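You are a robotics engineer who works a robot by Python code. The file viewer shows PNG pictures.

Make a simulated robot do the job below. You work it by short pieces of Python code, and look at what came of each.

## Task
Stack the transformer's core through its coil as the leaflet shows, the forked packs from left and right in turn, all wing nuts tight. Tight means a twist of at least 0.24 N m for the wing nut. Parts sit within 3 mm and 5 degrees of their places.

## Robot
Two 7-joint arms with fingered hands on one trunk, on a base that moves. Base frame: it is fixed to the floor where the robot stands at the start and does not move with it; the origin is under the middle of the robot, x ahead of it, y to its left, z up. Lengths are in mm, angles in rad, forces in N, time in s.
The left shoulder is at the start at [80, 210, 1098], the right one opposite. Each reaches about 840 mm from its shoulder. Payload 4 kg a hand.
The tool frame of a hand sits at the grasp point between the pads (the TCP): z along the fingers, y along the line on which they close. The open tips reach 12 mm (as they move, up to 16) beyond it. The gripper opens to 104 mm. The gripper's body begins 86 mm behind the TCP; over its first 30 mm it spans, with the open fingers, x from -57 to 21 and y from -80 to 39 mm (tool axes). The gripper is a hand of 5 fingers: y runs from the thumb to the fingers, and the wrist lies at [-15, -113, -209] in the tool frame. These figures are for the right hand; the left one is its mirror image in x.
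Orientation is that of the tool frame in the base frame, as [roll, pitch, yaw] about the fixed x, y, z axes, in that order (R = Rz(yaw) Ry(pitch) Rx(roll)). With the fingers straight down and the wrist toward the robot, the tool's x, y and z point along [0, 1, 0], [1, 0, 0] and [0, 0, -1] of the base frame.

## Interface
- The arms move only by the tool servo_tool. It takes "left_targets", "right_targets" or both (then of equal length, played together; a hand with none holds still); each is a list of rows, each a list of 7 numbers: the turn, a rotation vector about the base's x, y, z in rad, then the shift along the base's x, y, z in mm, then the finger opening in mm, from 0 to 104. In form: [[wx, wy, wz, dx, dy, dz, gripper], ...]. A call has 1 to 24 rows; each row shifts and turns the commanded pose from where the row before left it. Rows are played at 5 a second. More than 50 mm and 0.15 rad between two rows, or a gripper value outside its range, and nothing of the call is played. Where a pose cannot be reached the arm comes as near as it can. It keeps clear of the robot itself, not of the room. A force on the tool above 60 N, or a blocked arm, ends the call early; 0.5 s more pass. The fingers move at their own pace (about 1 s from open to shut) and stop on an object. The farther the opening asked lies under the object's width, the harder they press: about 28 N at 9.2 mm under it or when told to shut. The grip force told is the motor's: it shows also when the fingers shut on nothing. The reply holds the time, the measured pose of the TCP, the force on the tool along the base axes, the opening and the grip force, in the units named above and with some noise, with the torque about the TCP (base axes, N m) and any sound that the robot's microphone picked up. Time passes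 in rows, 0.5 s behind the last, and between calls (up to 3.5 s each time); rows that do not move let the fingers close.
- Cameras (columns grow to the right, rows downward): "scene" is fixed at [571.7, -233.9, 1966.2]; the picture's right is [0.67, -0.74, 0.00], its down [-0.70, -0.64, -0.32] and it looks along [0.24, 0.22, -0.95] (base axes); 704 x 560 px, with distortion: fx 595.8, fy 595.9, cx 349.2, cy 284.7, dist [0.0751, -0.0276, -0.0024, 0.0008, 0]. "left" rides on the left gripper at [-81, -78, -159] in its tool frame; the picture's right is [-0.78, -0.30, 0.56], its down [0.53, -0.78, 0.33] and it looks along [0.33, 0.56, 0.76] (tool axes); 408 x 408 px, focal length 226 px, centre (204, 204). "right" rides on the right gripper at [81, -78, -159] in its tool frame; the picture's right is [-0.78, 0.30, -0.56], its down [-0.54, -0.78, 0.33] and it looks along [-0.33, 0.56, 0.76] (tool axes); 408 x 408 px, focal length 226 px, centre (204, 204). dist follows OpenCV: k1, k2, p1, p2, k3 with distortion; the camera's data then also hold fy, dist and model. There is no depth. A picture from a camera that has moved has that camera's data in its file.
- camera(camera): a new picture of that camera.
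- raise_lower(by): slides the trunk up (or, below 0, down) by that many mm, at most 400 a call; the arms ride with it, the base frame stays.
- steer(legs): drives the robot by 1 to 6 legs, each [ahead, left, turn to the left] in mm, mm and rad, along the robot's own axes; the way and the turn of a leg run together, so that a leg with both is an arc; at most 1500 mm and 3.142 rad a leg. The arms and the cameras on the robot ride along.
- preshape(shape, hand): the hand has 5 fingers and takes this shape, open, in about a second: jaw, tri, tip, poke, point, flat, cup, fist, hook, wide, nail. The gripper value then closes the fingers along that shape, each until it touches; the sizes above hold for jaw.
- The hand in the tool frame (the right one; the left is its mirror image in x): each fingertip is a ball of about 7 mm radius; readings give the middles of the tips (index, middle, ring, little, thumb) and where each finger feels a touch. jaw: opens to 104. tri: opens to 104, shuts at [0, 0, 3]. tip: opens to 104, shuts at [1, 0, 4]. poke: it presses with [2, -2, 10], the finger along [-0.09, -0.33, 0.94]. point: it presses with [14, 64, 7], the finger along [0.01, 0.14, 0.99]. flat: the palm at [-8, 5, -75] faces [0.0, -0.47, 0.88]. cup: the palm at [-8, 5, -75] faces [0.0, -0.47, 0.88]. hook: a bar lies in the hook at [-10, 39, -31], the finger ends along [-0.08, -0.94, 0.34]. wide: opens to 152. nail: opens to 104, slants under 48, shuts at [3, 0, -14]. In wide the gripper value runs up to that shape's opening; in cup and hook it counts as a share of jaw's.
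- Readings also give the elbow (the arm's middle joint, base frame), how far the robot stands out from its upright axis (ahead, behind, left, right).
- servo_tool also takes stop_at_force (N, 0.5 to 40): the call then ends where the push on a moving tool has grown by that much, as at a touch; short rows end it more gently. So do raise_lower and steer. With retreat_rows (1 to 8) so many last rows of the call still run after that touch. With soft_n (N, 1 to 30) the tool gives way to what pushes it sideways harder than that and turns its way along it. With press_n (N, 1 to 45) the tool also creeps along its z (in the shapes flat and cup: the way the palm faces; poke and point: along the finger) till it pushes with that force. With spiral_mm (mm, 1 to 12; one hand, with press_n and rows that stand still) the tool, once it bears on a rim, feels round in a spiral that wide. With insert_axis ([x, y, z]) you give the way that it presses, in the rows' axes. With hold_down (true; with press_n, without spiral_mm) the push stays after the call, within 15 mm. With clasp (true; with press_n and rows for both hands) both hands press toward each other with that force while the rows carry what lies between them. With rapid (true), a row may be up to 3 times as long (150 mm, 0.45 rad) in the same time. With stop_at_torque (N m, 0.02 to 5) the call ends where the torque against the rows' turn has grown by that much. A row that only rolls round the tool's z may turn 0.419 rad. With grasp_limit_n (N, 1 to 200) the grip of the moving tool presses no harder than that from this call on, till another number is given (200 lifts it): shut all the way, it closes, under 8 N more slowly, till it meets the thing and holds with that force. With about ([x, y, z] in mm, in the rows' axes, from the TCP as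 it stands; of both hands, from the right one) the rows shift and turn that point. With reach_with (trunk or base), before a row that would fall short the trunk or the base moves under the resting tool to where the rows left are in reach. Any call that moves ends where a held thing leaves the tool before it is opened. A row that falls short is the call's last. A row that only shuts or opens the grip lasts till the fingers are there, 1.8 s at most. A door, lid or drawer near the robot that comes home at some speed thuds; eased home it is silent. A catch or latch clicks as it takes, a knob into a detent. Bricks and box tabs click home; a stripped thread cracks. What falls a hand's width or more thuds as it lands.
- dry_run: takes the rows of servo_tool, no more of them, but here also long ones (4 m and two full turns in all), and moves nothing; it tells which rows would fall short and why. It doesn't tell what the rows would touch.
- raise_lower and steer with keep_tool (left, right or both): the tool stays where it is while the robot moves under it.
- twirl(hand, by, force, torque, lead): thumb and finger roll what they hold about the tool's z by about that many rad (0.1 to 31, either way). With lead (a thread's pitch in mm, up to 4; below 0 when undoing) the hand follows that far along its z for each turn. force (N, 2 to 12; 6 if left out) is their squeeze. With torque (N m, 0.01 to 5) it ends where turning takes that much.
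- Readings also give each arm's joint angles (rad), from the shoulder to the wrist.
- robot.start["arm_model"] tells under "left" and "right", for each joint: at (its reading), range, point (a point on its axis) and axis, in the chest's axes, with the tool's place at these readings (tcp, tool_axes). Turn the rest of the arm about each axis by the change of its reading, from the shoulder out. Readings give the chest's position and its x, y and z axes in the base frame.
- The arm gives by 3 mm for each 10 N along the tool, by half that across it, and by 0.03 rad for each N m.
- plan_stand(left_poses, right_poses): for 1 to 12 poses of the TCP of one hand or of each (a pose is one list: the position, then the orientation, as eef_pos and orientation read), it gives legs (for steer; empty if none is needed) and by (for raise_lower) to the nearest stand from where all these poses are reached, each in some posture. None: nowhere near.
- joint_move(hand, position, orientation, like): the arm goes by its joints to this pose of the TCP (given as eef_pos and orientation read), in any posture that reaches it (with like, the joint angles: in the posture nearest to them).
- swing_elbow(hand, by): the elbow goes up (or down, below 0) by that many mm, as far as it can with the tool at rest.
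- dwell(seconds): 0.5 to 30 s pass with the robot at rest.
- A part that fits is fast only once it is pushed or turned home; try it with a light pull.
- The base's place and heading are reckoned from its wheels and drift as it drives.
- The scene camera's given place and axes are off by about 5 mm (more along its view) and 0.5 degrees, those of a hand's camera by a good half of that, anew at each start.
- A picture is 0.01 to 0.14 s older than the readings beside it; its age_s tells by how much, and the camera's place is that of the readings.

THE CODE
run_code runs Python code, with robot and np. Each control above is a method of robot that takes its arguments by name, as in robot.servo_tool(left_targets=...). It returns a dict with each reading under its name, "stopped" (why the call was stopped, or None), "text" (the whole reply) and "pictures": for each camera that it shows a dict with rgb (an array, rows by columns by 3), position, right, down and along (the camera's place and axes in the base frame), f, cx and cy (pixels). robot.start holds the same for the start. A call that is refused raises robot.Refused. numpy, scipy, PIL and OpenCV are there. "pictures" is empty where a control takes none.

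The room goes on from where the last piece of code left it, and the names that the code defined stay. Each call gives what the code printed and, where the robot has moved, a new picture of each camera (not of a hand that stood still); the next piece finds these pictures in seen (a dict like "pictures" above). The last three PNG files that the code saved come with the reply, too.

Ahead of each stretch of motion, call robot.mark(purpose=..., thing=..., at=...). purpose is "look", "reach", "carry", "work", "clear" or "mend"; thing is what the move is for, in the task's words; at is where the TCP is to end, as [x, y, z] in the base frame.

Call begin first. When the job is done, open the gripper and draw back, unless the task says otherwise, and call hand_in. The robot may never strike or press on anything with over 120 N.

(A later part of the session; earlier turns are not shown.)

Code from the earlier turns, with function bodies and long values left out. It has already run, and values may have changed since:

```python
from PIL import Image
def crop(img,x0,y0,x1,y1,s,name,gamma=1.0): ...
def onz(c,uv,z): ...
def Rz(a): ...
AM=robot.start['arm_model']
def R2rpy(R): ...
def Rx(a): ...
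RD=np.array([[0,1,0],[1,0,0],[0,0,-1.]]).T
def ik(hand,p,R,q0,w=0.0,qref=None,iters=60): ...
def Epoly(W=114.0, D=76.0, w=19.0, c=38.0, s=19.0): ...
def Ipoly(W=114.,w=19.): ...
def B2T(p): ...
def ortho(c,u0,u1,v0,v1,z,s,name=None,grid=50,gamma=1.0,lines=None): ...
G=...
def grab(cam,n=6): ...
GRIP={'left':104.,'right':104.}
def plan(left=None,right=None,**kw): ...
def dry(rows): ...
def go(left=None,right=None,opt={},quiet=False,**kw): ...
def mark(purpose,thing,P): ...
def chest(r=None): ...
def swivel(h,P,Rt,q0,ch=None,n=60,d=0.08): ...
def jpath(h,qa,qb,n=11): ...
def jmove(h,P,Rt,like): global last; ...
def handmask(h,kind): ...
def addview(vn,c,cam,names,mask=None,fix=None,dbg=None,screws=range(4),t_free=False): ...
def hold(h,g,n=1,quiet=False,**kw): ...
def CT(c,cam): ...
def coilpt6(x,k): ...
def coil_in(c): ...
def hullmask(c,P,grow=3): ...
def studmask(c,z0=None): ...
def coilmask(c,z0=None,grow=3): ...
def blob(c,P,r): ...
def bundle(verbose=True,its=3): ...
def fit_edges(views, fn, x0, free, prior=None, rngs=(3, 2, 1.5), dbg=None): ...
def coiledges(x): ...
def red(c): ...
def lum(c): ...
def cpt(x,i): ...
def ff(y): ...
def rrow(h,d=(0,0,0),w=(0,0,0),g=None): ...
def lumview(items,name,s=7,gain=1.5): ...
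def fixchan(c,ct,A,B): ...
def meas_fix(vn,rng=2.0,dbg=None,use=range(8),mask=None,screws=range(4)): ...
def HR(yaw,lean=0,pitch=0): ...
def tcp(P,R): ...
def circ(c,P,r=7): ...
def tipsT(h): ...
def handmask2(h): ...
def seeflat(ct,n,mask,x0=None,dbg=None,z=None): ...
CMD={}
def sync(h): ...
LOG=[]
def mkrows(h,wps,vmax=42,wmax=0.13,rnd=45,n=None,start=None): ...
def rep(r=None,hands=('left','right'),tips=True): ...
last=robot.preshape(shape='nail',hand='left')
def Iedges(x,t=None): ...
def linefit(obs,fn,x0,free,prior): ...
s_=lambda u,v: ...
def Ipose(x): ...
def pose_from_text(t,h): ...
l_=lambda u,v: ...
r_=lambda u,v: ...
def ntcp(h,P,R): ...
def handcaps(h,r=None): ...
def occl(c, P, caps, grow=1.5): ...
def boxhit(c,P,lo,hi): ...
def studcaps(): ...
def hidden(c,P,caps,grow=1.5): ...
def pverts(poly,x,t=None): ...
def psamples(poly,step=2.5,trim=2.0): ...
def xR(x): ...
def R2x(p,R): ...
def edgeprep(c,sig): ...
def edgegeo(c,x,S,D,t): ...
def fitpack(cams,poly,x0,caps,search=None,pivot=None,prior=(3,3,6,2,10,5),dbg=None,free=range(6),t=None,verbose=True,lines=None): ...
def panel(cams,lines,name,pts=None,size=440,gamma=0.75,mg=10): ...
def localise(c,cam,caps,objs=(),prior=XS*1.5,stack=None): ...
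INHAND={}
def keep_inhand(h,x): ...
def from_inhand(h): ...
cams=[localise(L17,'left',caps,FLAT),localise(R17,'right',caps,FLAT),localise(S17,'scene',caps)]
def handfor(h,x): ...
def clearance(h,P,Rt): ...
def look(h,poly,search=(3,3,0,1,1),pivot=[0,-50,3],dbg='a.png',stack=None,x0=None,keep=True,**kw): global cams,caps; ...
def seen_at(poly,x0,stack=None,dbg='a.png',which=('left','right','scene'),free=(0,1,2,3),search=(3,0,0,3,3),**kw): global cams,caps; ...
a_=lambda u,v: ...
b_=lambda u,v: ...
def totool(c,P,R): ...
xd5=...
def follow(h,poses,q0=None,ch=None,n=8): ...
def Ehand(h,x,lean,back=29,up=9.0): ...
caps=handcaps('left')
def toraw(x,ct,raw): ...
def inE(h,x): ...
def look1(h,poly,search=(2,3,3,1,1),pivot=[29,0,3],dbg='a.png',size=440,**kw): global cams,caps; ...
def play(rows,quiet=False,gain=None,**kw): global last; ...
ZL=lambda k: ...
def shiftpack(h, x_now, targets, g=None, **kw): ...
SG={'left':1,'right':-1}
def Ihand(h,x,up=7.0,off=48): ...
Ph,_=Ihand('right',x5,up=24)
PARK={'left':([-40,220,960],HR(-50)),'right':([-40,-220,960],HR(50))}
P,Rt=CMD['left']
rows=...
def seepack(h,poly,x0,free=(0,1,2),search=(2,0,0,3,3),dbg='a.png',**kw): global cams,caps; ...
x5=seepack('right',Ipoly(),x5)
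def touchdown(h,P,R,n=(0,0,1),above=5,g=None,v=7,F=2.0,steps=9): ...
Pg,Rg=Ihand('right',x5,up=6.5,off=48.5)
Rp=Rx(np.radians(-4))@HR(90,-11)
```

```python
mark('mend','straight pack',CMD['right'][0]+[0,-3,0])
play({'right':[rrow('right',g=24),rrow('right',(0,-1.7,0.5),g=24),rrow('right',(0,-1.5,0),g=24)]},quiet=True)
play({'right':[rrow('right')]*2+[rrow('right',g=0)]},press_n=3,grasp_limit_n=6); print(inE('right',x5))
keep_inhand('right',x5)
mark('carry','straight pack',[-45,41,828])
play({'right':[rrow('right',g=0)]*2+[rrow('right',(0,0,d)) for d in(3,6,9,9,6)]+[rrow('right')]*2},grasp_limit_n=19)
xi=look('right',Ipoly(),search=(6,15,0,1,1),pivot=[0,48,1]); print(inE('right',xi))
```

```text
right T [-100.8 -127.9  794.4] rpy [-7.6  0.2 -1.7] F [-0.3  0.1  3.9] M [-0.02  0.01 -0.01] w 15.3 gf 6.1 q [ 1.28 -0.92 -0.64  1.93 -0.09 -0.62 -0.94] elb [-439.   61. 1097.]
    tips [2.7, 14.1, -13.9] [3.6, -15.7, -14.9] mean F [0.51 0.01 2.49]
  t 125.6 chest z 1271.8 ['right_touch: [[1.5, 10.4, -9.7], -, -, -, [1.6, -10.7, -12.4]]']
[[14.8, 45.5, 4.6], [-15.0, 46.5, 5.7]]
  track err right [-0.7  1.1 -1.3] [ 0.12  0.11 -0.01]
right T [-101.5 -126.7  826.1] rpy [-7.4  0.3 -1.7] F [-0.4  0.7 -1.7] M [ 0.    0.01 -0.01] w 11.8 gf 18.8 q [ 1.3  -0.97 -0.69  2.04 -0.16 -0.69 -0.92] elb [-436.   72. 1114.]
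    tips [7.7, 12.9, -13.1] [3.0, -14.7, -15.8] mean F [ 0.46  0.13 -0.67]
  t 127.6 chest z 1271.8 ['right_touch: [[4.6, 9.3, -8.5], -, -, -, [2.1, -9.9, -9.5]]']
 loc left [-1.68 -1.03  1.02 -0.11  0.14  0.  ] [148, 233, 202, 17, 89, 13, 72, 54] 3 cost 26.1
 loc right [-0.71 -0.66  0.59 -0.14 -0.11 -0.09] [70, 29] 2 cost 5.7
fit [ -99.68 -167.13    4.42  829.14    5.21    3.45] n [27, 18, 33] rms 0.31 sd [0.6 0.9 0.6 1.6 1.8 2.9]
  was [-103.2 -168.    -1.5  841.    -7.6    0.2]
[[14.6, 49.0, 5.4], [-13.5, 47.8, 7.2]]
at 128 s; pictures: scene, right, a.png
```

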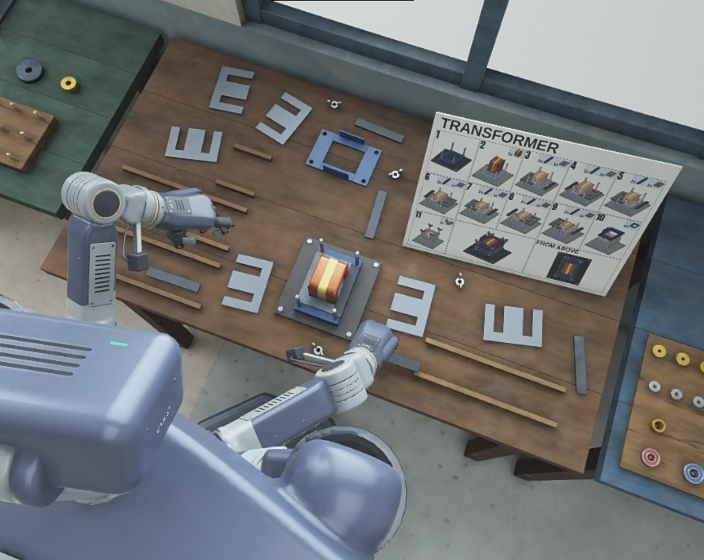

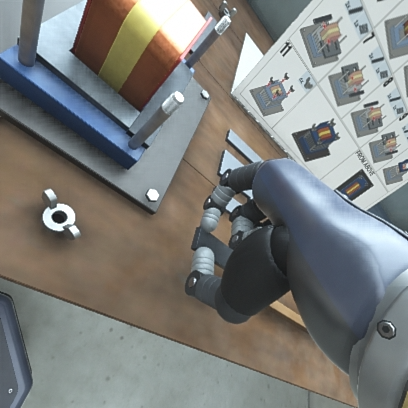

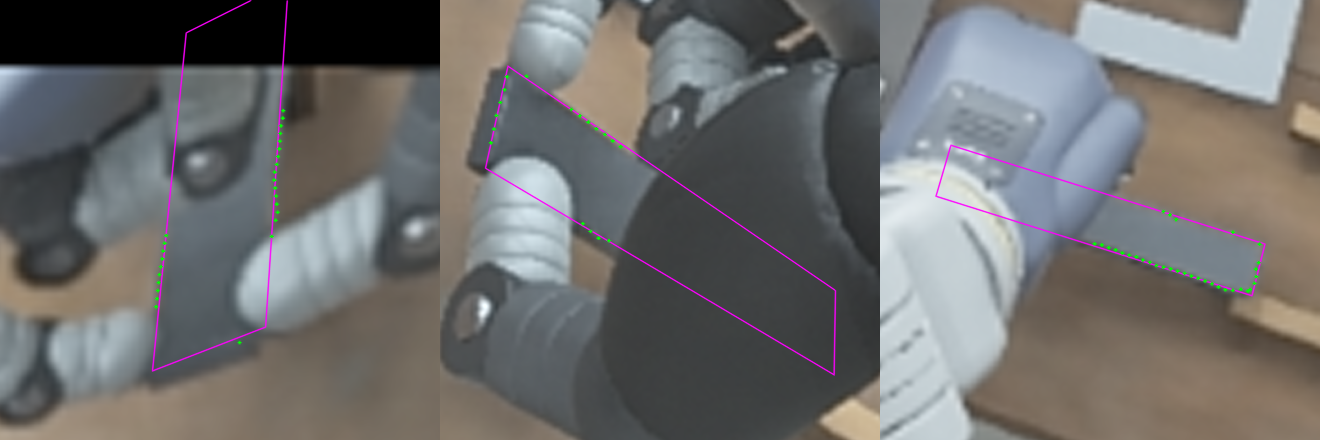

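```python
def Iplace(h,u,v,zlow,lean=11,out=0,dyaw=0):
    # hand pose that puts the held straight pack at (u,v), parallel to the coil's flange, its lowest corner at zlow
    s=SG[h]; p,RI=INHAND[h]; R=Rx(np.radians(s*out))@HR(-90*s,s*lean)
    for i in range(2):
        a=(R@RI)[:,1]; e=np.arctan2(s*a[1],s*a[0]); R=Rx(np.radians(s*out))@Rz(np.radians(dyaw)-e)@Rx(np.radians(-s*out))@R
    low=(np.c_[Ipoly(),np.zeros(4)]@(R@RI).T)[:,2].min()
    return np.array([u,v,zlow-low])-R@p,R
P1,R1_=Iplace('right',-1,55,897); P,Rt=CMD['right']; print(P1,np.degrees(R2rpy(R1_@RD.T)))
wps=[(P+[5,0,75],HR(5,-11),0),([-62,-45,935],HR(45,-11),0),(P1+[0,-3,18],R1_,0),(P1,R1_,0)]
follow('right',[w[:2] for w in wps])
rows=plan(right=wps,vmax=28,wmax=0.12,rnd=30); dry(rows); play(rows)
xi=look('right',Ipoly(),search=(9,9,0,1,1),pivot=[0,48,1],stack=6); print(inE('right',xi))
```

```text
[-41.15170172  56.03204685 893.66734975] [-11.           0.          84.14399663]
[ -96. -127.  902.] [ 1.3  -1.08 -0.87  2.26 -0.35 -0.85 -0.98] err 0.0 margin 0.07 elb [-440.   80. 1140.]
[-62 -45 935] [ 1.39 -0.81 -1.24  2.19 -0.22 -1.41 -1.32] err 0.0 margin 0.34 elb [-411.   40. 1068.]
[-41.  53. 912.] [ 1.65 -0.7  -1.61  1.84 -0.06 -1.66 -1.65] err 0.0 margin 0.22 elb [-357.   19. 1040.]
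[-41.  56. 894.] [ 1.62 -0.68 -1.57  1.8  -0.04 -1.61 -1.66] err 0.0 margin 0.24 elb [-363.   15. 1036.]
17 rows; dry: every row is in reach
right fingertips at the last pose, as now bent (base frame): [[763.0, 102.0, 904.0], [774.0, 88.0, 951.0], [788.0, 91.0, 962.0], [799.0, 92.0, 968.0], [774.0, 76.0, 906.0]]
right T [-50.8   8.2 920.9] rpy [-11.1   0.2  66.2] F [ 0.2  0.9 -1.2] M [-0.02 -0.07 -0.01] w 0.2 gf 9.9 q [ 1.5  -0.68 -1.42  2.01 -0.08 -1.56 -1.47] elb [-394.   18. 1036.]
    tips [4.1, 5.2, -13.0] [2.6, -7.4, -15.2] mean F 
  t 130.8 chest z 1272.2 ['stopped in row 14 (right hand): the held thing left the tool; the commanded pose is now the measured one']
 loc left [-1.58 -1.63  0.63 -0.06  0.1   0.03] [142, 233, 42, 89, 15, 75, 39] 3 cost 15.5
 loc right [ 0.37 -0.43  1.18  0.02 -0.17  0.01] [198, 233, 233, 75, 104, 31] 2 cost 9.9
fit [-14.05 -10.51  64.69 930.91  -2.97   2.13] n [3, 7, 8] rms 0.36 sd [0.7 0.4 1.2 0.6 1.  5.7]
  was [-12.9  -5.2  72.1 926.5   1.6   3.7]
[[6.2, 47.7, 4.6], [-6.5, 46.2, 6.6]]
at 131 s; pictures: scene, right, a.png
```

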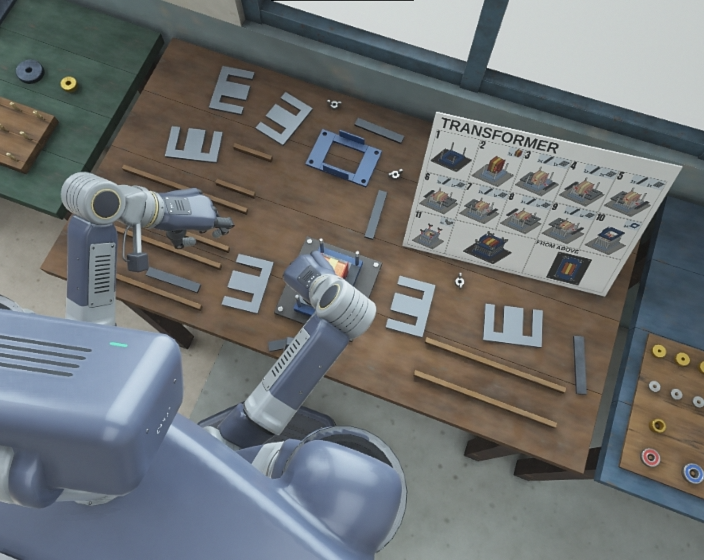

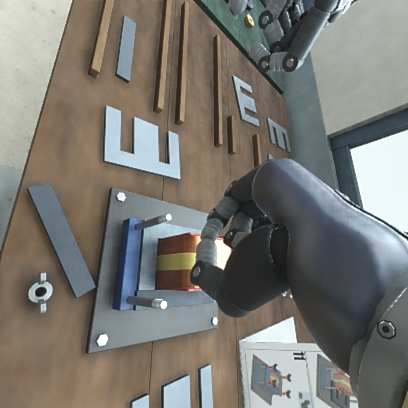

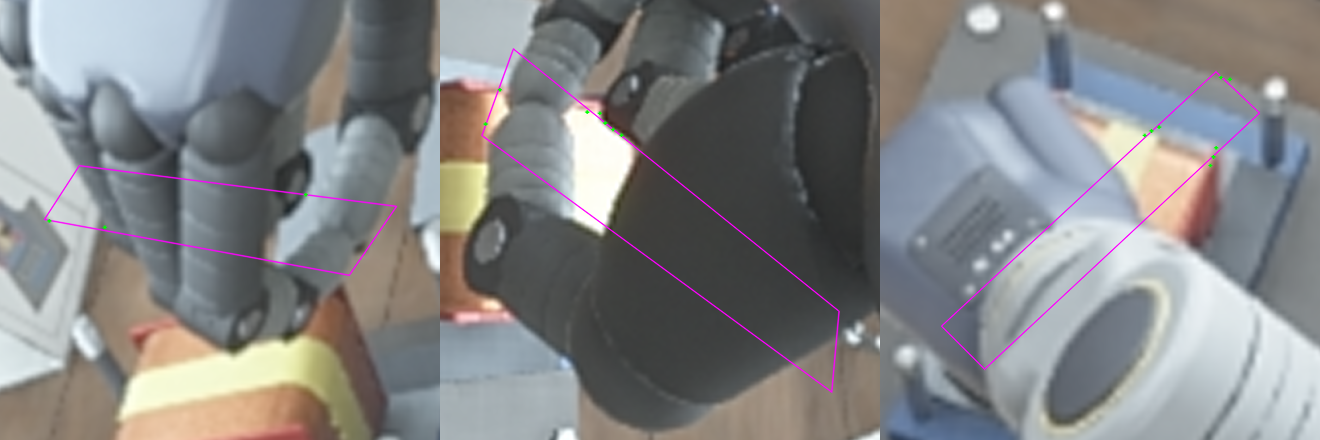

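```python
print(last['text'][-300:])
cl,cr,cs=cams
ortho(cr,-190,110,-130,130,G['zt']+6,3.2,'b.png')
a,b=onz(cr,(39,186),G['zt']+6),onz(cr,(85,293),G['zt']+6); print(a,b)
d=a-b; x0=[*((a+b)/2)[:2],np.degrees(np.arctan2(d[1],d[0]))-90,G['zt'],0,0]
x5=fitpack([cl,cr],Ipoly(),x0,caps,search=(3,0,0,3,3),dbg='a.png'); print(pverts(Ipoly(),x5)[1].round(1))
x=fitpack(cams,Epoly(),[0,47.5,-90,ZL(1),0,0],caps,free=(0,1,2)); x=fitpack(cams,Ipoly(),[-1,-38,-90,ZL(1),0,0],caps,free=(0,1,2))
```

```text
ng: [415.4, -68.7, 0.383]
stands out: [460.0, 270.0, 325.0, 287.0]
chest position: [415.2, -68.7, 1272.2]
chest axes: [[0.9274, 0.3741, -0.001], [-0.3741, 0.9274, -0.0005], [0.0007, 0.0008, 1.0]]
stopped in row 14 (right hand): the held thing left the tool; the commanded pose is now the measured one
[-156.20570722   65.39678432  807.21637389] [-99.43609409 -31.48562756 807.21637389]
fit [-128.07   18.24   31.    802.32    0.61    1.06] n [90, 95] rms 0.14 sd [0.2 0.2 0.1 0.3 0.3 1.3]
[[-106.9  -35.5  801.9]
 [ -90.6  -25.7  801.5]
 [-149.3   72.   802.7]
 [-165.6   62.2  803.1]]
fit [  0.09  47.33 -89.68 827.13   0.     0.  ] n [111, 74, 17] rms 0.25 sd [0.2 0.2 0.2]
fit [ -1.09 -38.1  -89.87 827.13   0.     0.  ] n [2, 29, 23] rms 0.27 sd [0.4 0.2 0.3]
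at 131 s; pictures: b.png, a.png
```

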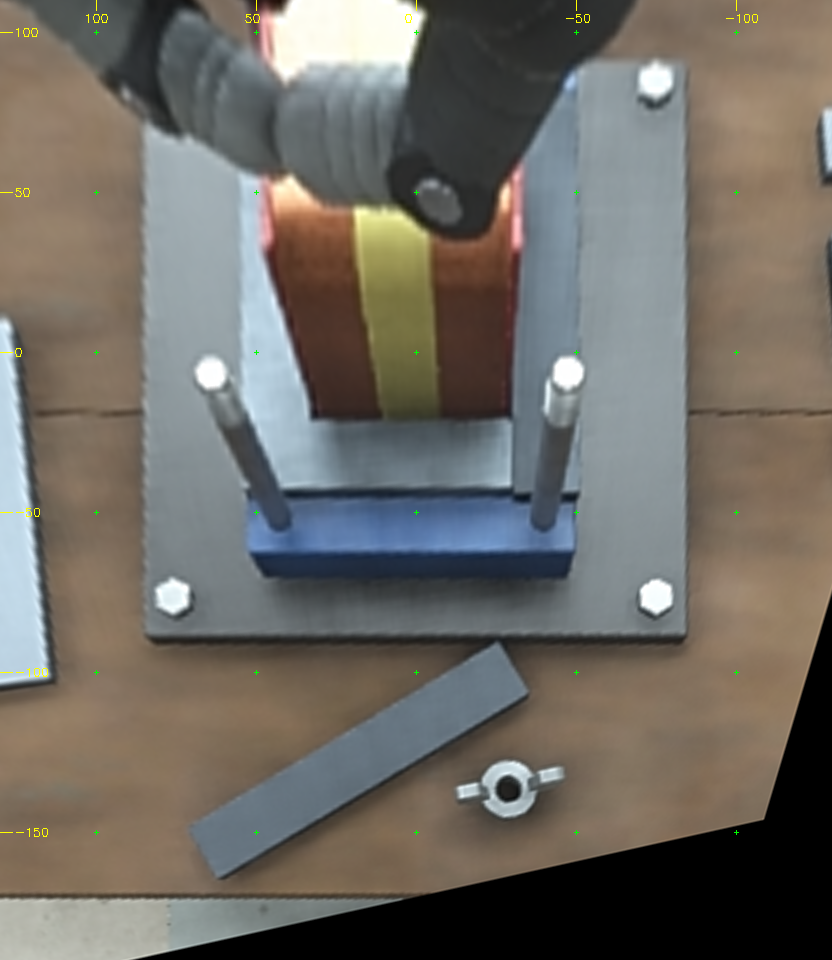

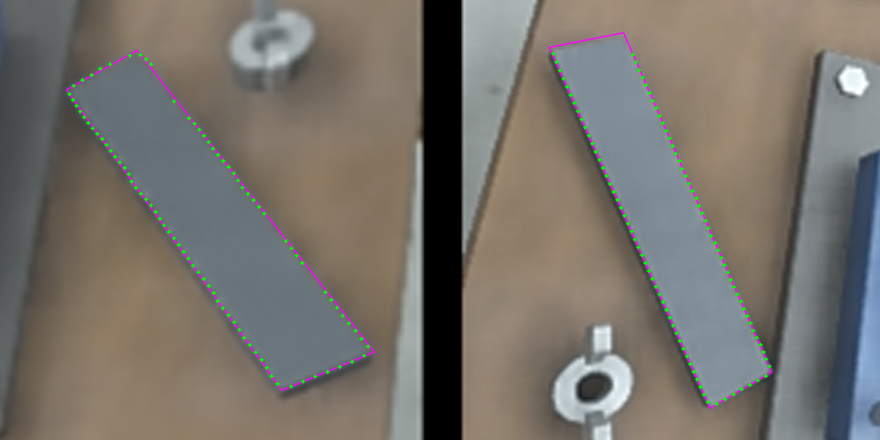

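```python
import inspect
cs=CT(grab('scene',6),'scene')
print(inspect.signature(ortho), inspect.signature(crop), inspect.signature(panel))
ortho(cs,-200,480,-560,560,805,1.2,'a.png')
Image.fromarray(np.clip(grab('left',4)['rgb'],0,255).astype(np.uint8)).resize((816,816),Image.BICUBIC).save('b.png')
Image.fromarray(np.clip(grab('right',4)['rgb'],0,255).astype(np.uint8)).resize((816,816),Image.BICUBIC).save('c.png')
print(last['text'])
```

```text
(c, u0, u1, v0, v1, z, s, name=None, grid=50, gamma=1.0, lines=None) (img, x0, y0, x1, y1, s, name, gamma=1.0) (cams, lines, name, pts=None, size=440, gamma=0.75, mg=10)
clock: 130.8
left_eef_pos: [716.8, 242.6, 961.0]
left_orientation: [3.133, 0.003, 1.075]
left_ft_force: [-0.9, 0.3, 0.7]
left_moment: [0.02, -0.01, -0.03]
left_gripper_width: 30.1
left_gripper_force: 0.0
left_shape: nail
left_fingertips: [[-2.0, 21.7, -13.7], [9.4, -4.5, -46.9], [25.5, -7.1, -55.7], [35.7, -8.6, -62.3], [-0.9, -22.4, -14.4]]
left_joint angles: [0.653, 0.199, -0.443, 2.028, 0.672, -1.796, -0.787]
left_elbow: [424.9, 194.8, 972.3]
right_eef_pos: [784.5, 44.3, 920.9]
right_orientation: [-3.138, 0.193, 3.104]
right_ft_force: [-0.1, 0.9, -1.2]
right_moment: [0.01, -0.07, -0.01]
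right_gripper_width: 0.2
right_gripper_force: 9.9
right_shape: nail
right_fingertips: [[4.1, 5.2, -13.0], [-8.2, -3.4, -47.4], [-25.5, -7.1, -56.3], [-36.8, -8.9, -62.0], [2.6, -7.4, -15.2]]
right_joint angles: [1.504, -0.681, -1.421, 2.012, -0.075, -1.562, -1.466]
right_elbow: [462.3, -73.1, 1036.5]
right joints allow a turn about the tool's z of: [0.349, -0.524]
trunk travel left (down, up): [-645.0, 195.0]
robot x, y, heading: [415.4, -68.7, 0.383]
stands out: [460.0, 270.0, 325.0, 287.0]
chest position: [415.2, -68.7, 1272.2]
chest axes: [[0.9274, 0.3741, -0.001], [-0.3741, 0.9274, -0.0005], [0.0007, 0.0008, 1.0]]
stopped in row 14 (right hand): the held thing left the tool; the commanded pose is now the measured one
at 131 s; pictures: a.png, b.png, c.png
```

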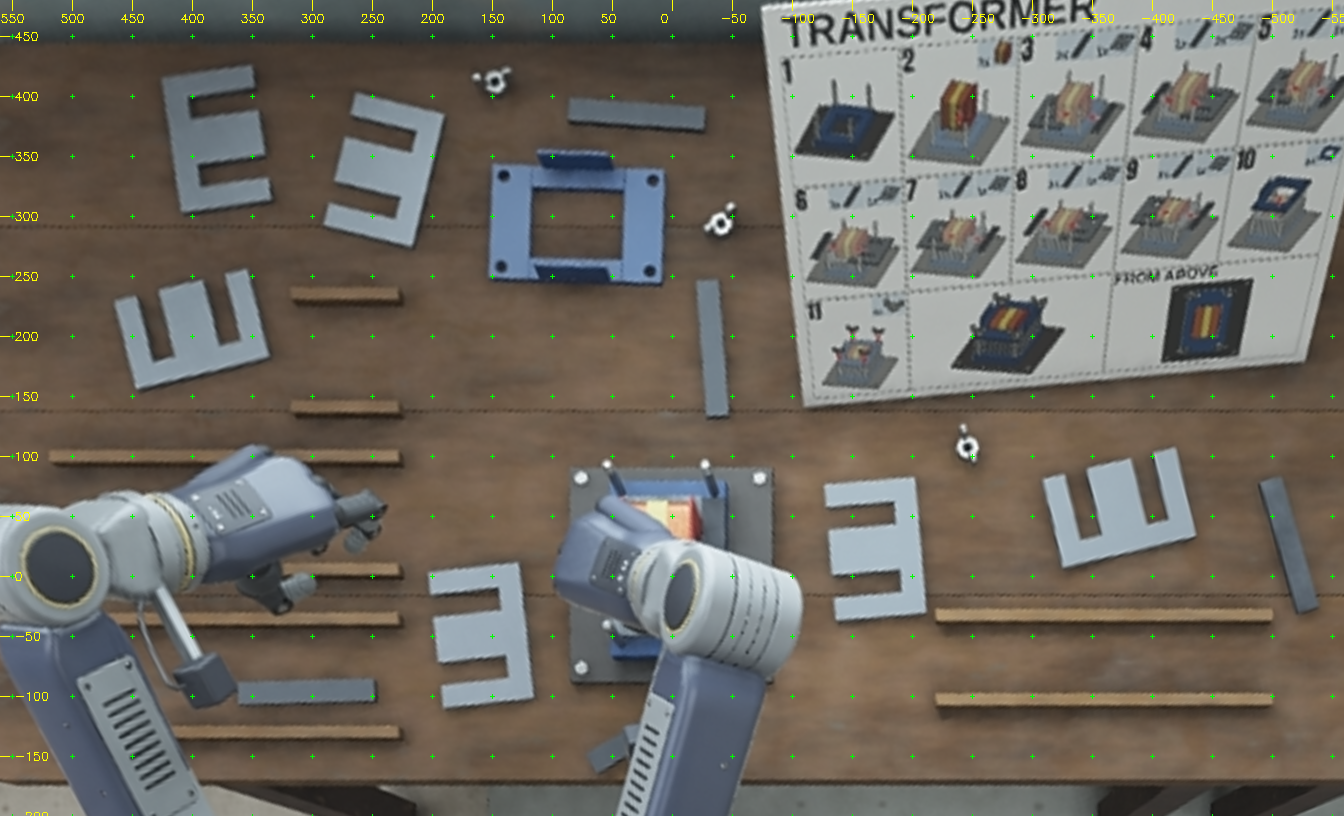

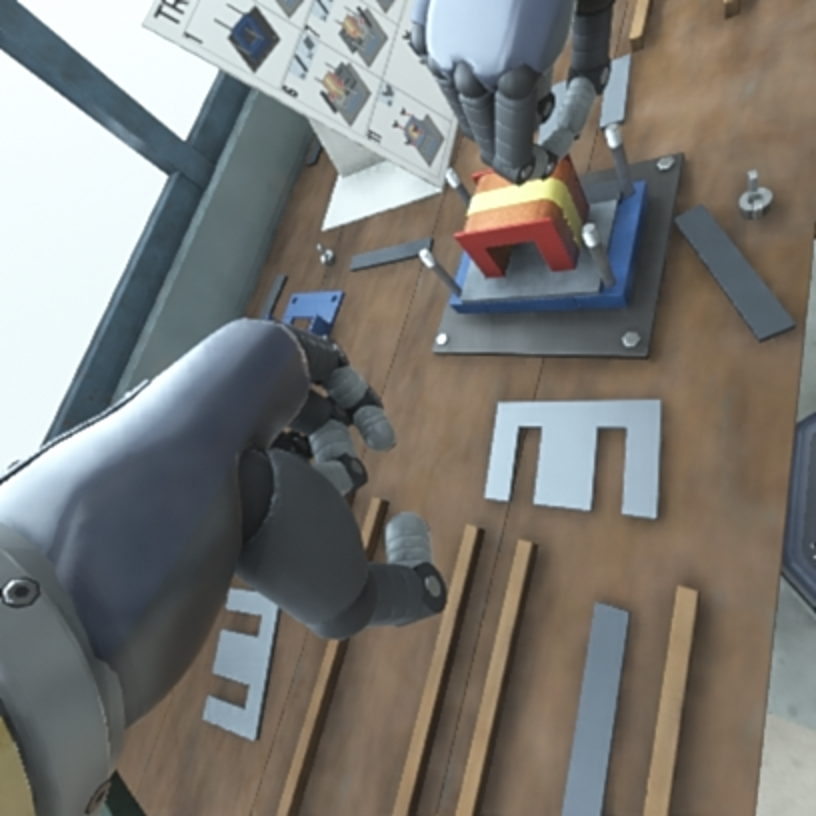

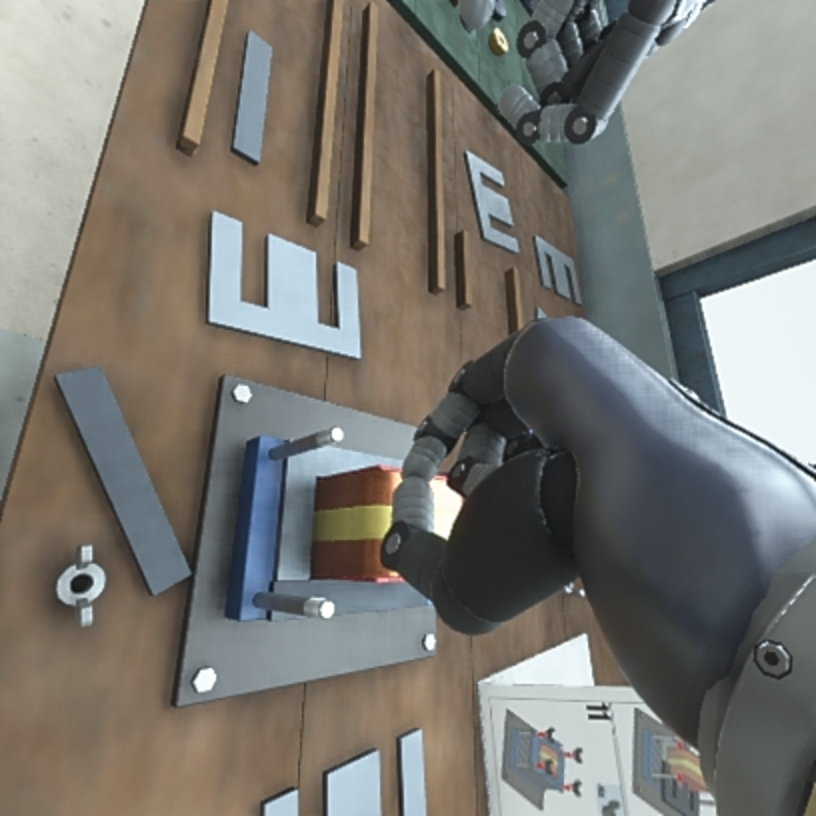

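```python
import re
def fld(t,k):
    m=re.search('^'+re.escape(k)+r': (.*)$',t,re.M); return m.group(1) if m else None
for i,(rows,kw,t) in enumerate(LOG):
    for h in rows:
        tp=eval(fld(t,h+'_fingertips'))
        print(i,h[0],fld(t,'clock'),fld(t,h+'_shape')[:4],'g',rows[h][-1][6],{k[:9]:v for k,v in kw.items()},B2T(eval(fld(t,h+'_eef_pos'))).round(0),'w',fld(t,h+'_gripper_width'),'gf',fld(t,h+'_gripper_force'),tp[0],tp[4],[l[:70] for l in t.split('\n') if 'touch' in l or 'stopped' in l])
```

```text
0 l 48.6 tip g 40.0 {'stop_at_f': 2.0} [ 62. 125. 814.] w 40.8 gf 0.0 [-0.4, 27.1, 3.9] [-0.1, -28.4, 2.9] ['left_touch: [-, -, -, -, [-2.8, -31.7, 11.4]]', 'stopped in row 9 (left hand): the force on the tool changed by as much']
1 l 49.9 tip g 5.0 {'press_n': 3, 'grasp_lim': 7} [ 62. 126. 814.] w 10.5 gf 5.5 [0.6, 13.3, 5.1] [0.4, -14.8, 2.6] ['left_touch: [[-1.6, 11.8, 9.8], -, -, -, [-0.2, -9.8, 7.1]]']
2 l 51.6 tip g 0.0 {'grasp_lim': 14} [ 60. 125. 822.] w 0.3 gf 8.0 [-2.0, 5.2, 4.5] [0.3, -7.6, 2.5] ['stopped in row 7 (left hand): the held thing left the tool; the comman']
3 l 54.2 nail g 29.0 {} [ 57. 128. 821.] w 32.3 gf 7.6 [-1.6, 22.2, -12.9] [-2.1, -24.7, -15.2] []
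4 l 55.7 nail g 29.0 {} [ 57. 126. 800.] w 28.5 gf 0.0 [-2.1, 21.0, -14.1] [-2.6, -22.4, -15.0] []
5 l 57.6 nail g 29.0 {'stop_at_f': 2.0} [ 59. 127. 795.] w 28.5 gf 0.1 [-2.1, 21.0, -14.1] [-2.6, -22.4, -15.0] ['stopped in row 7 (left hand): the force on the tool changed by as much']
6 l 58.6 nail g 29.0 {'press_n': 3} [ 58. 125. 793.] w 28.6 gf 0.1 [-2.1, 20.8, -14.2] [-2.6, -22.4, -15.0] ['left_touch: [[-5.5, 17.0, -5.8], -, -, -, [4.2, -48.1, -13.6]]']
7 l 60.3 nail g 0.0 {'press_n': 3, 'grasp_lim': 6} [ 58. 128. 792.] w 15.4 gf 5.8 [-2.7, 13.8, -14.2] [-3.3, -15.4, -15.1] ['left_touch: [[-1.6, 10.3, -10.2], -, -, -, [-0.9, -9.7, -10.6]]']
8 l 61.9 nail g 0.0 {'grasp_lim': 12} [ 59. 127. 805.] w 13.2 gf 11.8 [-4.1, 13.9, -12.8] [-3.3, -15.4, -15.1] ['left_touch: [[-0.9, 8.3, -9.4], -, -, -, [-1.1, -9.9, -9.0]]']
9 l 63.6 nail g 0.0 {'grasp_lim': 22} [ 58. 126. 826.] w 10.8 gf 21.5 [-5.1, 12.6, -11.8] [-1.9, -16.8, -13.6] ['left_touch: [[-2.0, 9.4, -8.4], -, -, -, [-1.3, -9.4, -9.3]]']
10 l 65.7 nail g 0.0 {} [ 37. 115. 923.] w 10.2 gf 22.0 [-2.3, 11.9, -13.3] [-3.7, -15.4, -12.8] ['left_touch: [[-0.8, 7.5, -7.6], -, -, -, [-1.5, -11.4, -7.2]]']
11 l 68.9 nail g 0.0 {} [-41. -46. 904.] w 10.3 gf 22.0 [-3.3, 13.3, -12.6] [-2.9, -16.2, -13.9] ['left_touch: [[0.7, 8.3, -8.1], -, -, -, [-1.0, -10.7, -7.8]]']
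12 l 72.4 nail g 0.0 {'stop_at_f': 2.5} [-45. -55. 840.] w 10.3 gf 22.3 [-2.9, 13.5, -11.5] [-1.5, -16.1, -14.7] ['left_touch: [[1.1, 7.8, -6.4], -, -, -, [0.6, -10.5, -8.2]]']
13 l 74.1 nail g 0.0 {'stop_at_f': 2.5} [-45. -41. 842.] w 10.3 gf 21.3 [-2.9, 13.5, -11.5] [-0.1, -16.0, -14.1] ['left_touch: [[1.8, 8.3, -6.5], -, -, -, [2.5, -11.0, -8.2]]']
14 l 75.3 nail g 0.0 {'stop_at_f': 2.5} [-45. -41. 842.] w 10.3 gf 21.6 [-5.1, 12.8, -12.0] [-0.1, -16.0, -14.1] ['left_touch: [[0.2, 7.5, -7.5], -, -, -, [1.4, -11.0, -8.6]]']
15 l 76.3 nail g 0.0 {'stop_at_f': 2.2} [-46. -41. 840.] w 10.4 gf 21.8 [-5.1, 12.8, -12.0] [-0.8, -15.6, -13.9] ['left_touch: [[-0.2, 7.9, -6.2], -, -, -, [0.7, -11.7, -8.6]]', 'stopped in row 2 (left hand): the force on the tool changed by as much']
16 l 77.4 nail g 0.0 {'stop_at_f': 3.5} [-45. -41. 839.] w 10.4 gf 22.0 [-5.1, 12.8, -12.0] [-0.8, -15.6, -13.9] ['left_touch: [[-0.2, 8.3, -6.8], -, -, -, [0.8, -11.1, -7.4]]', 'stopped in row 3 (left hand): the force on the tool changed by as much']
17 l 78.3 nail g 0.0 {} [-45. -41. 838.] w 10.6 gf 21.7 [-5.1, 12.8, -12.0] [-0.8, -15.6, -13.9] ['left_touch: [[-0.4, 8.5, -6.4], -, -, -, [0.8, -11.4, -8.1]]']
18 l 80.6 nail g 0.0 {'stop_at_f': 3.5} [-43. -42. 823.] w 10.7 gf 21.9 [-3.8, 13.2, -12.8] [-2.0, -15.4, -13.8] ['left_touch: [[0.1, 8.0, -7.1], -, -, -, [0.9, -11.2, -7.3]]', 'stopped in row 9 (left hand): the force on the tool changed by as much']
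19 l 82.1 nail g 27.0 {} [-45. -40. 823.] w 27.5 gf 0.1 [-1.7, 20.9, -14.1] [-2.8, -22.1, -15.1] []
20 l 83.7 nail g 27.0 {} [-46. -41. 906.] w 27.5 gf 0.0 [-1.7, 20.9, -14.1] [-2.8, -22.1, -15.1] []
21 l 89.0 nail g 42.0 {} [ 67. 346. 827.] w 40.5 gf 0.0 [-2.0, 27.3, -13.4] [-2.3, -28.0, -14.0] []
22 l 90.3 nail g 42.0 {} [ 71. 341. 808.] w 40.5 gf 0.1 [-2.0, 27.3, -13.4] [-2.3, -28.0, -14.0] []
23 l 92.1 nail g 42.0 {'stop_at_f': 2.0} [ 74. 342. 806.] w 41.9 gf 0.0 [-2.0, 27.3, -13.4] [-0.7, -29.5, -14.9] ['left_touch: [-, -, -, -, [0.9, -37.5, -10.2]]', 'stopped in row 6 (left hand): the force on the tool changed by as much']
24 l 93.0 nail g 42.0 {'press_n': 3} [ 75. 341. 806.] w 41.2 gf 0.0 [-2.0, 27.3, -13.4] [-0.7, -29.5, -14.9] ['left_touch: [-, -, -, -, [0.8, -37.3, -9.9]]']
25 l 94.0 nail g 37.0 {'press_n': 3, 'grasp_lim': 6} [ 75. 342. 806.] w 37.6 gf 0.1 [-2.3, 26.2, -14.1] [-1.3, -26.1, -14.8] ['left_touch: [-, -, -, -, [1.5, -37.6, -10.1]]']
26 l 95.1 nail g 20.0 {'press_n': 3, 'grasp_lim': 7} [ 75. 342. 806.] w 33.0 gf 7.0 [-2.1, 22.8, -13.4] [-2.5, -25.1, -14.5] ['left_touch: [[0.7, 19.4, -8.4], -, -, -, [2.0, -20.6, -7.7]]']
27 l 96.9 nail g 20.0 {'grasp_lim': 16} [ 73. 343. 818.] w 30.8 gf 15.8 [-1.4, 22.3, -12.7] [-2.3, -25.0, -14.7] ['left_touch: [[2.6, 18.2, -8.1], -, -, -, [2.3, -19.7, -6.8]]']
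28 l 98.2 nail g 20.0 {'grasp_lim': 16} [ 73. 344. 833.] w 30.2 gf 15.4 [-1.4, 22.3, -12.7] [-1.8, -24.2, -13.4] ['left_touch: [[3.3, 19.2, -7.4], [17.7, 24.1, -25.0], -, -, [2.0, -19.4']
29 l 102.0 nail g 20.0 {} [  3.  91. 830.] w 30.2 gf 16.0 [-1.4, 22.3, -12.7] [-1.8, -24.2, -13.4] ['left_touch: [[3.1, 19.6, -7.0], [17.1, 23.6, -25.3], -, -, [2.3, -18.9']
30 l 103.3 nail g 20.0 {} [  3.  90. 831.] w 30.2 gf 16.2 [-1.4, 22.3, -12.7] [-1.8, -24.2, -13.4] ['left_touch: [[3.0, 19.6, -7.3], [16.7, 24.0, -25.3], -, -, [1.9, -18.1']
31 l 106.4 nail g 20.0 {'stop_at_f': 3} [  1.  31. 831.] w 30.2 gf 15.9 [-1.4, 22.3, -12.7] [-1.8, -24.2, -13.4] ['left_touch: [[2.6, 19.2, -6.9], [17.0, 23.9, -25.7], -, -, [2.0, -19.2']
32 l 108.0 nail g 20.0 {'stop_at_f': 2.0} [ -1.  31. 828.] w 30.0 gf 15.7 [-1.4, 22.3, -12.7] [-1.8, -24.2, -13.4] ['left_touch: [[3.0, 18.3, -6.7], -, -, -, [2.4, -20.2, -6.9]]', 'stopped in row 5 (left hand): the force on the tool changed by as much']
33 l 109.3 nail g 40.0 {} [ -0.  31. 828.] w 40.0 gf 0.1 [-2.1, 27.4, -12.9] [-1.8, -28.2, -15.4] ['left_touch: [-, [18.2, 29.4, -24.9], -, -, -]']
34 l 111.1 nail g 40.0 {} [  2.  69. 821.] w 40.1 gf 0.0 [-2.1, 27.4, -12.9] [-1.8, -28.2, -15.4] []
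35 l 113.3 nail g 40.0 {'stop_at_f': 4.5} [  1.  47. 819.] w 41.1 gf 0.1 [-0.4, 26.7, -13.9] [-1.4, -27.9, -14.6] ['left_touch: [[-5.1, 23.6, -5.8], -, -, -, [-7.2, -23.1, -7.6]]']
36 l 117.0 nail g 29.0 {} [-39. 220. 959.] w 30.1 gf 0.0 [-2.0, 21.7, -13.7] [-0.9, -22.4, -14.4] []
36 r 117.0 nail g 29.0 {} [-102. -124.  814.] w 29.8 gf 0.0 [2.4, 23.0, -14.6] [2.5, -23.0, -14.8] []
37 r 118.1 nail g 29.0 {} [-100. -123.  803.] w 29.8 gf 0.1 [2.4, 23.0, -14.6] [2.5, -23.0, -14.8] []
38 r 120.2 nail g 29.0 {'stop_at_f': 2.0} [-102. -123.  794.] w 29.3 gf 0.0 [2.4, 23.0, -14.6] [2.5, -23.0, -14.8] ['right_touch: [[5.9, 18.0, -6.9], -, -, -, -]', 'stopped in row 8 (right hand): the force on the tool changed by as muc']
39 r 120.9 nail g 29.0 {'press_n': 3} [-102. -123.  794.] w 29.5 gf 0.0 [2.4, 23.0, -14.6] [2.5, -23.0, -14.8] ['right_touch: [[5.5, 18.2, -7.4], -, -, -, -]']
40 r 122.4 nail g 0.0 {'press_n': 3, 'grasp_lim': 6} [-101. -123.  794.] w 15.0 gf 6.4 [4.2, 14.5, -14.8] [2.7, -15.8, -15.4] ['right_touch: [[2.2, 10.0, -10.4], -, -, -, [2.4, -9.6, -10.6]]']
41 r 124.1 nail g 24.0 {} [-101. -128.  794.] w 24.3 gf 0.0 [2.8, 18.8, -13.6] [1.8, -20.0, -15.3] ['right_touch: [[7.1, 15.0, -7.7], -, -, -, -]']
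42 r 125.6 nail g 0.0 {'press_n': 3, 'grasp_lim': 6} [-101. -128.  794.] w 15.3 gf 6.1 [2.7, 14.1, -13.9] [3.6, -15.7, -14.9] ['right_touch: [[1.5, 10.4, -9.7], -, -, -, [1.6, -10.7, -12.4]]']
43 r 127.6 nail g 0.0 {'grasp_lim': 19} [-102. -127.  826.] w 11.8 gf 18.8 [7.7, 12.9, -13.1] [3.0, -14.7, -15.8] ['right_touch: [[4.6, 9.3, -8.5], -, -, -, [2.1, -9.9, -9.5]]']
44 r 130.8 nail g 0.0 {} [-51.   8. 921.] w 0.2 gf 9.9 [4.1, 5.2, -13.0] [2.6, -7.4, -15.2] ['stopped in row 14 (right hand): the held thing left the tool; the comm']
at 131 s; pictures: none, as the robot has not moved
```

```python
Ph,Rh=Ihand('right',[x5[0],x5[1],x5[2],G['zt'],0,0],off=-4); print(Ph)
for nm,(P_,R_) in {'pick':(Ph,Rh),'coil90':([0,-14,882],HR(90)),'coil60':([0,-14,882],HR(60))}.items():
    print(nm)
    for q,el in swivel('right',P_,R_,last['right_joint angles'])[::3]:
        lo,hi=np.array(AM['right']['range']).T; print('  ',q.round(2),el.round(0),np.minimum(q-lo,hi-q).min().round(2))
follow('right',[([-100,22,900],HR(45)),(Ph+[0,0,20],Rh),(Ph,Rh),([-100,10,915],HR(50)),([0,-14,900],HR(90))])
print('left'); follow('left',[([0,60,930],HR(-10)),([0,-8,892],HR(0)),([0,49,836],HR(0,-10))])
```

```text
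[-124.34837369   13.01066416  793.71637389]
pick
   [-1.79 -0.52  0.67  1.88 -0.13 -0.97  0.78] [-328. -336. 1015.] 0.08
   [-1.43 -0.41  0.49  1.88 -0.14 -0.94  0.55] [-379. -309. 1000.] 0.43
   [-1.06 -0.36  0.25  1.88 -0.13 -0.92  0.36] [-416. -281.  994.] 0.68
   [-0.69 -0.34 -0.    1.88 -0.13 -0.9   0.2 ] [-444. -252.  993.] 0.68
   [-0.32 -0.36 -0.26  1.88 -0.12 -0.89  0.04] [-468. -219.  995.] 0.68
   [ 0.05 -0.41 -0.49  1.88 -0.11 -0.87 -0.15] [-489. -179. 1002.] 0.68
   [ 0.4  -0.52 -0.67  1.88 -0.08 -0.85 -0.4 ] [-507. -124. 1017.] 0.63
   [ 0.71 -0.67 -0.76  1.88 -0.05 -0.84 -0.71] [-512.  -57. 1044.] 0.48
   [ 0.98 -0.85 -0.77  1.88  0.   -0.83 -1.06] [-495.   12. 1083.] 0.3
   [ 1.23 -1.03 -0.71  1.88  0.05 -0.84 -1.42] [-455.   69. 1130.] 0.12
coil90
   [ 1.87 -0.87 -1.42  1.62 -0.34 -2.   -2.04] [-304.   52. 1079.] 0.0
coil60
   [ 1.87 -0.58 -1.65  1.74  0.03 -1.62 -1.3 ] [-324.  -12. 1018.] 0.0
   [ 1.87 -0.59 -1.65  1.74  0.03 -1.62 -1.31] [-324.  -12. 1019.] 0.0
   [ 1.87 -0.59 -1.65  1.74  0.03 -1.62 -1.31] [-324.  -12. 1018.] 0.0
   [ 1.87 -0.59 -1.65  1.74  0.03 -1.62 -1.31] [-324.  -12. 1018.] 0.0
   [ 1.87 -0.59 -1.65  1.74  0.03 -1.62 -1.31] [-324.  -12. 1018.] 0.0
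   [ 1.87 -0.59 -1.65  1.74  0.03 -1.62 -1.31] [-324.  -12. 1018.] 0.0
   [ 1.87 -0.59 -1.65  1.74  0.03 -1.62 -1.31] [-324.  -12. 1018.] 0.0
   [ 1.87 -0.59 -1.65  1.74  0.03 -1.62 -1.31] [-324.  -12. 1018.] 0.0
   [ 1.87 -0.59 -1.65  1.74  0.03 -1.62 -1.31] [-324.  -12. 1018.] 0.0
   [ 1.87 -0.59 -1.65  1.74  0.03 -1.62 -1.31] [-324.  -12. 1018.] 0.0
   [ 1.87 -0.59 -1.65  1.74  0.03 -1.62 -1.31] [-324.  -12. 1018.] 0.0
   [ 1.87 -0.59 -1.65  1.74  0.03 -1.62 -1.31] [-324.  -12. 1018.] 0.0
   [ 1.87 -0.59 -1.65  1.74  0.03 -1.62 -1.31] [-324.  -12. 1018.] 0.0
   [ 1.87 -0.59 -1.65  1.74  0.03 -1.62 -1.31] [-324.  -12. 1018.] 0.0
   [ 1.87 -0.59 -1.65  1.74  0.03 -1.62 -1.31] [-324.  -12. 1018.] 0.0
   [ 1.87 -0.59 -1.65  1.74  0.03 -1.62 -1.31] [-324.  -12. 1018.] 0.0
   [ 1.87 -0.59 -1.65  1.74  0.03 -1.62 -1.31] [-324.  -12. 1018.] 0.0
   [ 1.87 -0.59 -1.65  1.74  0.03 -1.62 -1.31] [-324.  -12. 1018.] 0.0
   [ 1.87 -0.59 -1.65  1.74  0.03 -1.62 -1.31] [-324.  -12. 1018.] 0.0
   [ 1.87 -0.59 -1.65  1.74  0.03 -1.62 -1.31] [-324.  -12. 1018.] 0.0
   [ 1.87 -0.59 -1.65  1.74  0.03 -1.62 -1.31] [-324.  -12. 1018.] 0.0
[-100   22  900] [ 1.24 -0.88 -1.13  2.1  -0.19 -1.33 -1.18] err 0.0 margin 0.27 elb [-448.   42. 1086.]
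[-124.   13.  814.] [ 1.07 -0.94 -0.78  1.94 -0.03 -0.87 -1.15] err 0.0 margin 0.21 elb [-487.   37. 1106.]
[-124.   13.  794.] [ 1.06 -0.91 -0.76  1.88  0.01 -0.83 -1.17] err 0.0 margin 0.24 elb [-485.   31. 1097.]
[-100   10  915] [ 1.28 -0.78 -1.2   2.13 -0.13 -1.49 -1.19] err 0.0 margin 0.37 elb [-433.   25. 1061.]
[  0 -14 900] [ 1.87 -0.91 -1.46  1.68 -0.35 -2.01 -2.02] err 107.7 margin 0.0 elb [-303.   59. 1087.]
left
[  0  60 930] [ 0.12  0.26 -0.77  1.91 -0.12 -1.51  0.48] err 0.0 margin 0.5 elb [-295.  267.  977.]
[  0  -8 892] [-0.14  0.38 -0.82  1.65 -0.25 -1.53  0.94] err 0.0 margin 0.48 elb [-255.  246.  987.]
[  0  49 836] [ 0.16  0.04 -0.73  1.71 -0.2  -1.11  0.66] err 0.0 margin 0.85 elb [-360.  258.  971.]
at 131 s; pictures: none, as the robot has not moved
```

```python
lo,hi=np.array(AM['right']['range']).T
Ph,Rh=Ihand('right',[x5[0],x5[1],x5[2],G['zt'],0,0],off=4); print(Ph)
c,C=chest(); print(c)
for yaw in (15,75):
    print('yaw',yaw)
    q0=ik('right',C.T@(np.array([0,0,882])-c),C.T@HR(yaw),[0.5,0.3,-0.5,1.8,0.3,-1.5,-0.3])[0]
    for q,el in swivel('right',[0,0,882],HR(yaw),q0,n=25)[::3]: print('  ',q.round(2),el.round(0),np.minimum(q-lo,hi-q).min().round(2))
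for q0 in ([-0.32,-0.36,-0.26,1.88,-0.12,-0.89,0.04],[-1.06,-0.36,0.25,1.88,-0.13,-0.92,0.36]):
    follow('right',[(Ph,Rh),([-115,18,905],HR(40)),([0,0,890],HR(75)),([0,-100,930],HR(40)),([25,-180,830],HR(5,35))],q0=q0)
follow('right',[([-100,22,900],HR(45)),(Ph+[0,0,20],Rh),(Ph,Rh),([-115,18,905],HR(25)),([0,0,890],HR(12)),([0,-100,930],HR(10,10)),([25,-180,830],HR(5,35))])
```

```text
[-128.46901331   19.86780125  793.71637389]
[-435.71555148   39.40248406 1272.2       ]
yaw 15
   [ 0.09  1.74 -2.52  1.84  0.5  -0.81  2.22] [ -60. -215. 1334.] 0.04
   [ 0.29  1.56 -2.3   1.84  0.5  -0.94  1.91] [ -68. -276. 1278.] 0.26
   [ 0.46  1.34 -2.1   1.84  0.44 -1.07  1.61] [ -95. -321. 1206.] 0.46
   [ 0.6   1.07 -1.93  1.84  0.35 -1.18  1.31] [-141. -340. 1129.] 0.64
   [ 0.7   0.79 -1.77  1.84  0.23 -1.26  1.01] [-199. -328. 1058.] 0.72
   [ 0.75  0.5  -1.58  1.84  0.09 -1.31  0.72] [-260. -287. 1004.] 0.7
   [ 0.67  0.25 -1.32  1.84 -0.03 -1.32  0.46] [-309. -234.  976.] 0.69
   [ 0.41  0.14 -0.97  1.84 -0.1  -1.31  0.33] [-331. -202.  970.] 0.7
   [ 0.09  0.1  -0.62  1.84 -0.12 -1.3   0.28] [-339. -188.  968.] 0.7
   [-0.23  0.09 -0.27  1.85 -0.14 -1.3   0.24] [-345. -179.  968.] 0.71
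   [-0.56  0.08  0.08  1.85 -0.15 -1.3   0.21] [-349. -171.  968.] 0.71
   [-0.89  0.09  0.43  1.85 -0.17 -1.29  0.18] [-353. -163.  968.] 0.72
   [-1.21  0.11  0.78  1.85 -0.18 -1.28  0.14] [-359. -151.  969.] 0.65
   [-1.51  0.18  1.14  1.85 -0.22 -1.27  0.07] [-368. -130.  972.] 0.35
   [-1.7   0.35  1.46  1.85 -0.3  -1.22 -0.12] [-386.  -77.  987.] 0.16
   [-1.7   0.63  1.68  1.84 -0.4  -1.12 -0.41] [-397.   -0. 1029.] 0.16
   [-1.63  0.92  1.84  1.84 -0.48 -1.   -0.71] [-386.   65. 1093.] 0.24
yaw 75
   [ 0.38  1.7  -2.44  1.62  2.73 -0.13 -1.16] [ -80. -296. 1321.] 0.13
   [ 0.42  1.67 -2.38  1.62  2.37 -0.16 -0.85] [ -84. -308. 1310.] 0.18
   [ 0.48  1.6  -2.29  1.62  2.01 -0.24 -0.58] [ -92. -327. 1288.] 0.28
   [ 0.59  1.45 -2.12  1.62  1.69 -0.41 -0.42] [-111. -355. 1242.] 0.44
   [ 0.7   1.23 -1.91  1.62  1.45 -0.66 -0.42] [-144. -373. 1172.] 0.66
   [ 0.76  0.97 -1.69  1.62  1.25 -0.92 -0.5 ] [-185. -362. 1100.] 0.88
   [ 0.76  0.72 -1.44  1.62  1.07 -1.15 -0.62] [-223. -324. 1040.] 0.86
   [ 0.65  0.51 -1.14  1.62  0.9  -1.34 -0.75] [-253. -273. 1001.] 0.67
   [ 0.44  0.37 -0.79  1.62  0.77 -1.45 -0.86] [-271. -229.  983.] 0.55
   [ 0.17  0.31 -0.43  1.62  0.67 -1.53 -0.94] [-281. -195.  977.] 0.48
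   [-0.12  0.29 -0.07  1.62  0.58 -1.58 -1.01] [-287. -168.  975.] 0.43
   [-0.41  0.3   0.29  1.62  0.5  -1.62 -1.08] [-291. -142.  976.] 0.39
   [-0.69  0.34  0.65  1.62  0.4  -1.66 -1.17] [-294. -111.  981.] 0.34
   [-0.93  0.44  1.    1.62  0.26 -1.71 -1.3 ] [-296.  -70.  993.] 0.3
   [-1.08  0.61  1.31  1.62  0.05 -1.74 -1.49] [-291.  -17. 1021.] 0.27
   [-1.13  0.83  1.56  1.62 -0.2  -1.72 -1.71] [-276.   34. 1068.] 0.29
   [-1.1   1.07  1.77  1.62 -0.46 -1.64 -1.94] [-250.   70. 1130.] 0.37
[-128.   20.  794.] [-0.32 -0.36 -0.29  1.88 -0.15 -0.89  0.08] err 0.0 margin 0.69 elb [-467. -220.  994.]
[-115   18  905] [-0.33 -0.19 -0.23  2.16  0.04 -1.34 -0.14] err 0.0 margin 0.4 elb [-422. -205.  978.]
[  0   0 890] [-0.15  0.3  -0.03  1.63  0.58 -1.6  -1.  ] err 0.0 margin 0.4 elb [-284. -165.  976.]
[   0 -100  930] [-0.05  0.16  0.09  1.95  0.4  -1.6  -0.63] err 0.0 margin 0.41 elb [-325. -172.  969.]
[  25 -180  830] [ 0.18  0.12  0.36  1.48  0.79 -1.35 -0.49] err 0.0 margin 0.66 elb [-335. -171.  968.]
[-128.   20.  794.] [-1.06 -0.35  0.22  1.88 -0.16 -0.93  0.39] err 0.0 margin 0.69 elb [-414. -279.  993.]
[-115   18  905] [-1.07 -0.2   0.41  2.16  0.08 -1.33 -0.  ] err 0.0 margin 0.4 elb [-397. -240.  978.]
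[  0   0 890] [-0.72  0.36  0.7   1.63  0.38 -1.69 -1.18] err 0.0 margin 0.31 elb [-292. -104.  983.]
[   0 -100  930] [-0.71  0.22  0.84  1.95  0.3  -1.65 -0.76] err 0.0 margin 0.36 elb [-322. -128.  973.]
[  25 -180  830] [-0.47  0.22  1.16  1.48  0.65 -1.45 -0.61] err 0.0 margin 0.56 elb [-309. -132.  974.]
[-100   22  900] [ 1.24 -0.88 -1.13  2.1  -0.19 -1.33 -1.18] err 0.0 margin 0.27 elb [-448.   42. 1086.]
[-128.   20.  814.] [ 1.05 -0.96 -0.78  1.94 -0.05 -0.85 -1.14] err 0.0 margin 0.19 elb [-492.   37. 1110.]
[-128.   20.  794.] [ 1.04 -0.92 -0.76  1.88  0.   -0.81 -1.15] err 0.0 margin 0.23 elb [-490.   31. 1101.]
[-115   18  905] [ 1.13 -1.15 -1.    2.16 -0.37 -0.96 -0.98] err 0.0 margin 0.0 elb [-487.   68. 1158.]
[  0   0 890] [ 1.57 -1.13 -1.2   1.86 -0.56 -0.88 -0.84] err 0.0 margin 0.02 elb [-371.   98. 1148.]
[   0 -100  930] [ 1.87 -0.78 -1.4   2.03 -0.2  -1.47 -0.82] err 0.0 margin 0.0 elb [-309.   36. 1059.]
[  25 -180  830] [ 1.51  0.25 -1.25  1.48  1.01 -1.15 -0.33] err 0.0 margin 0.35 elb [-367. -245.  976.]
at 131 s; pictures: none, as the robot has not moved
```

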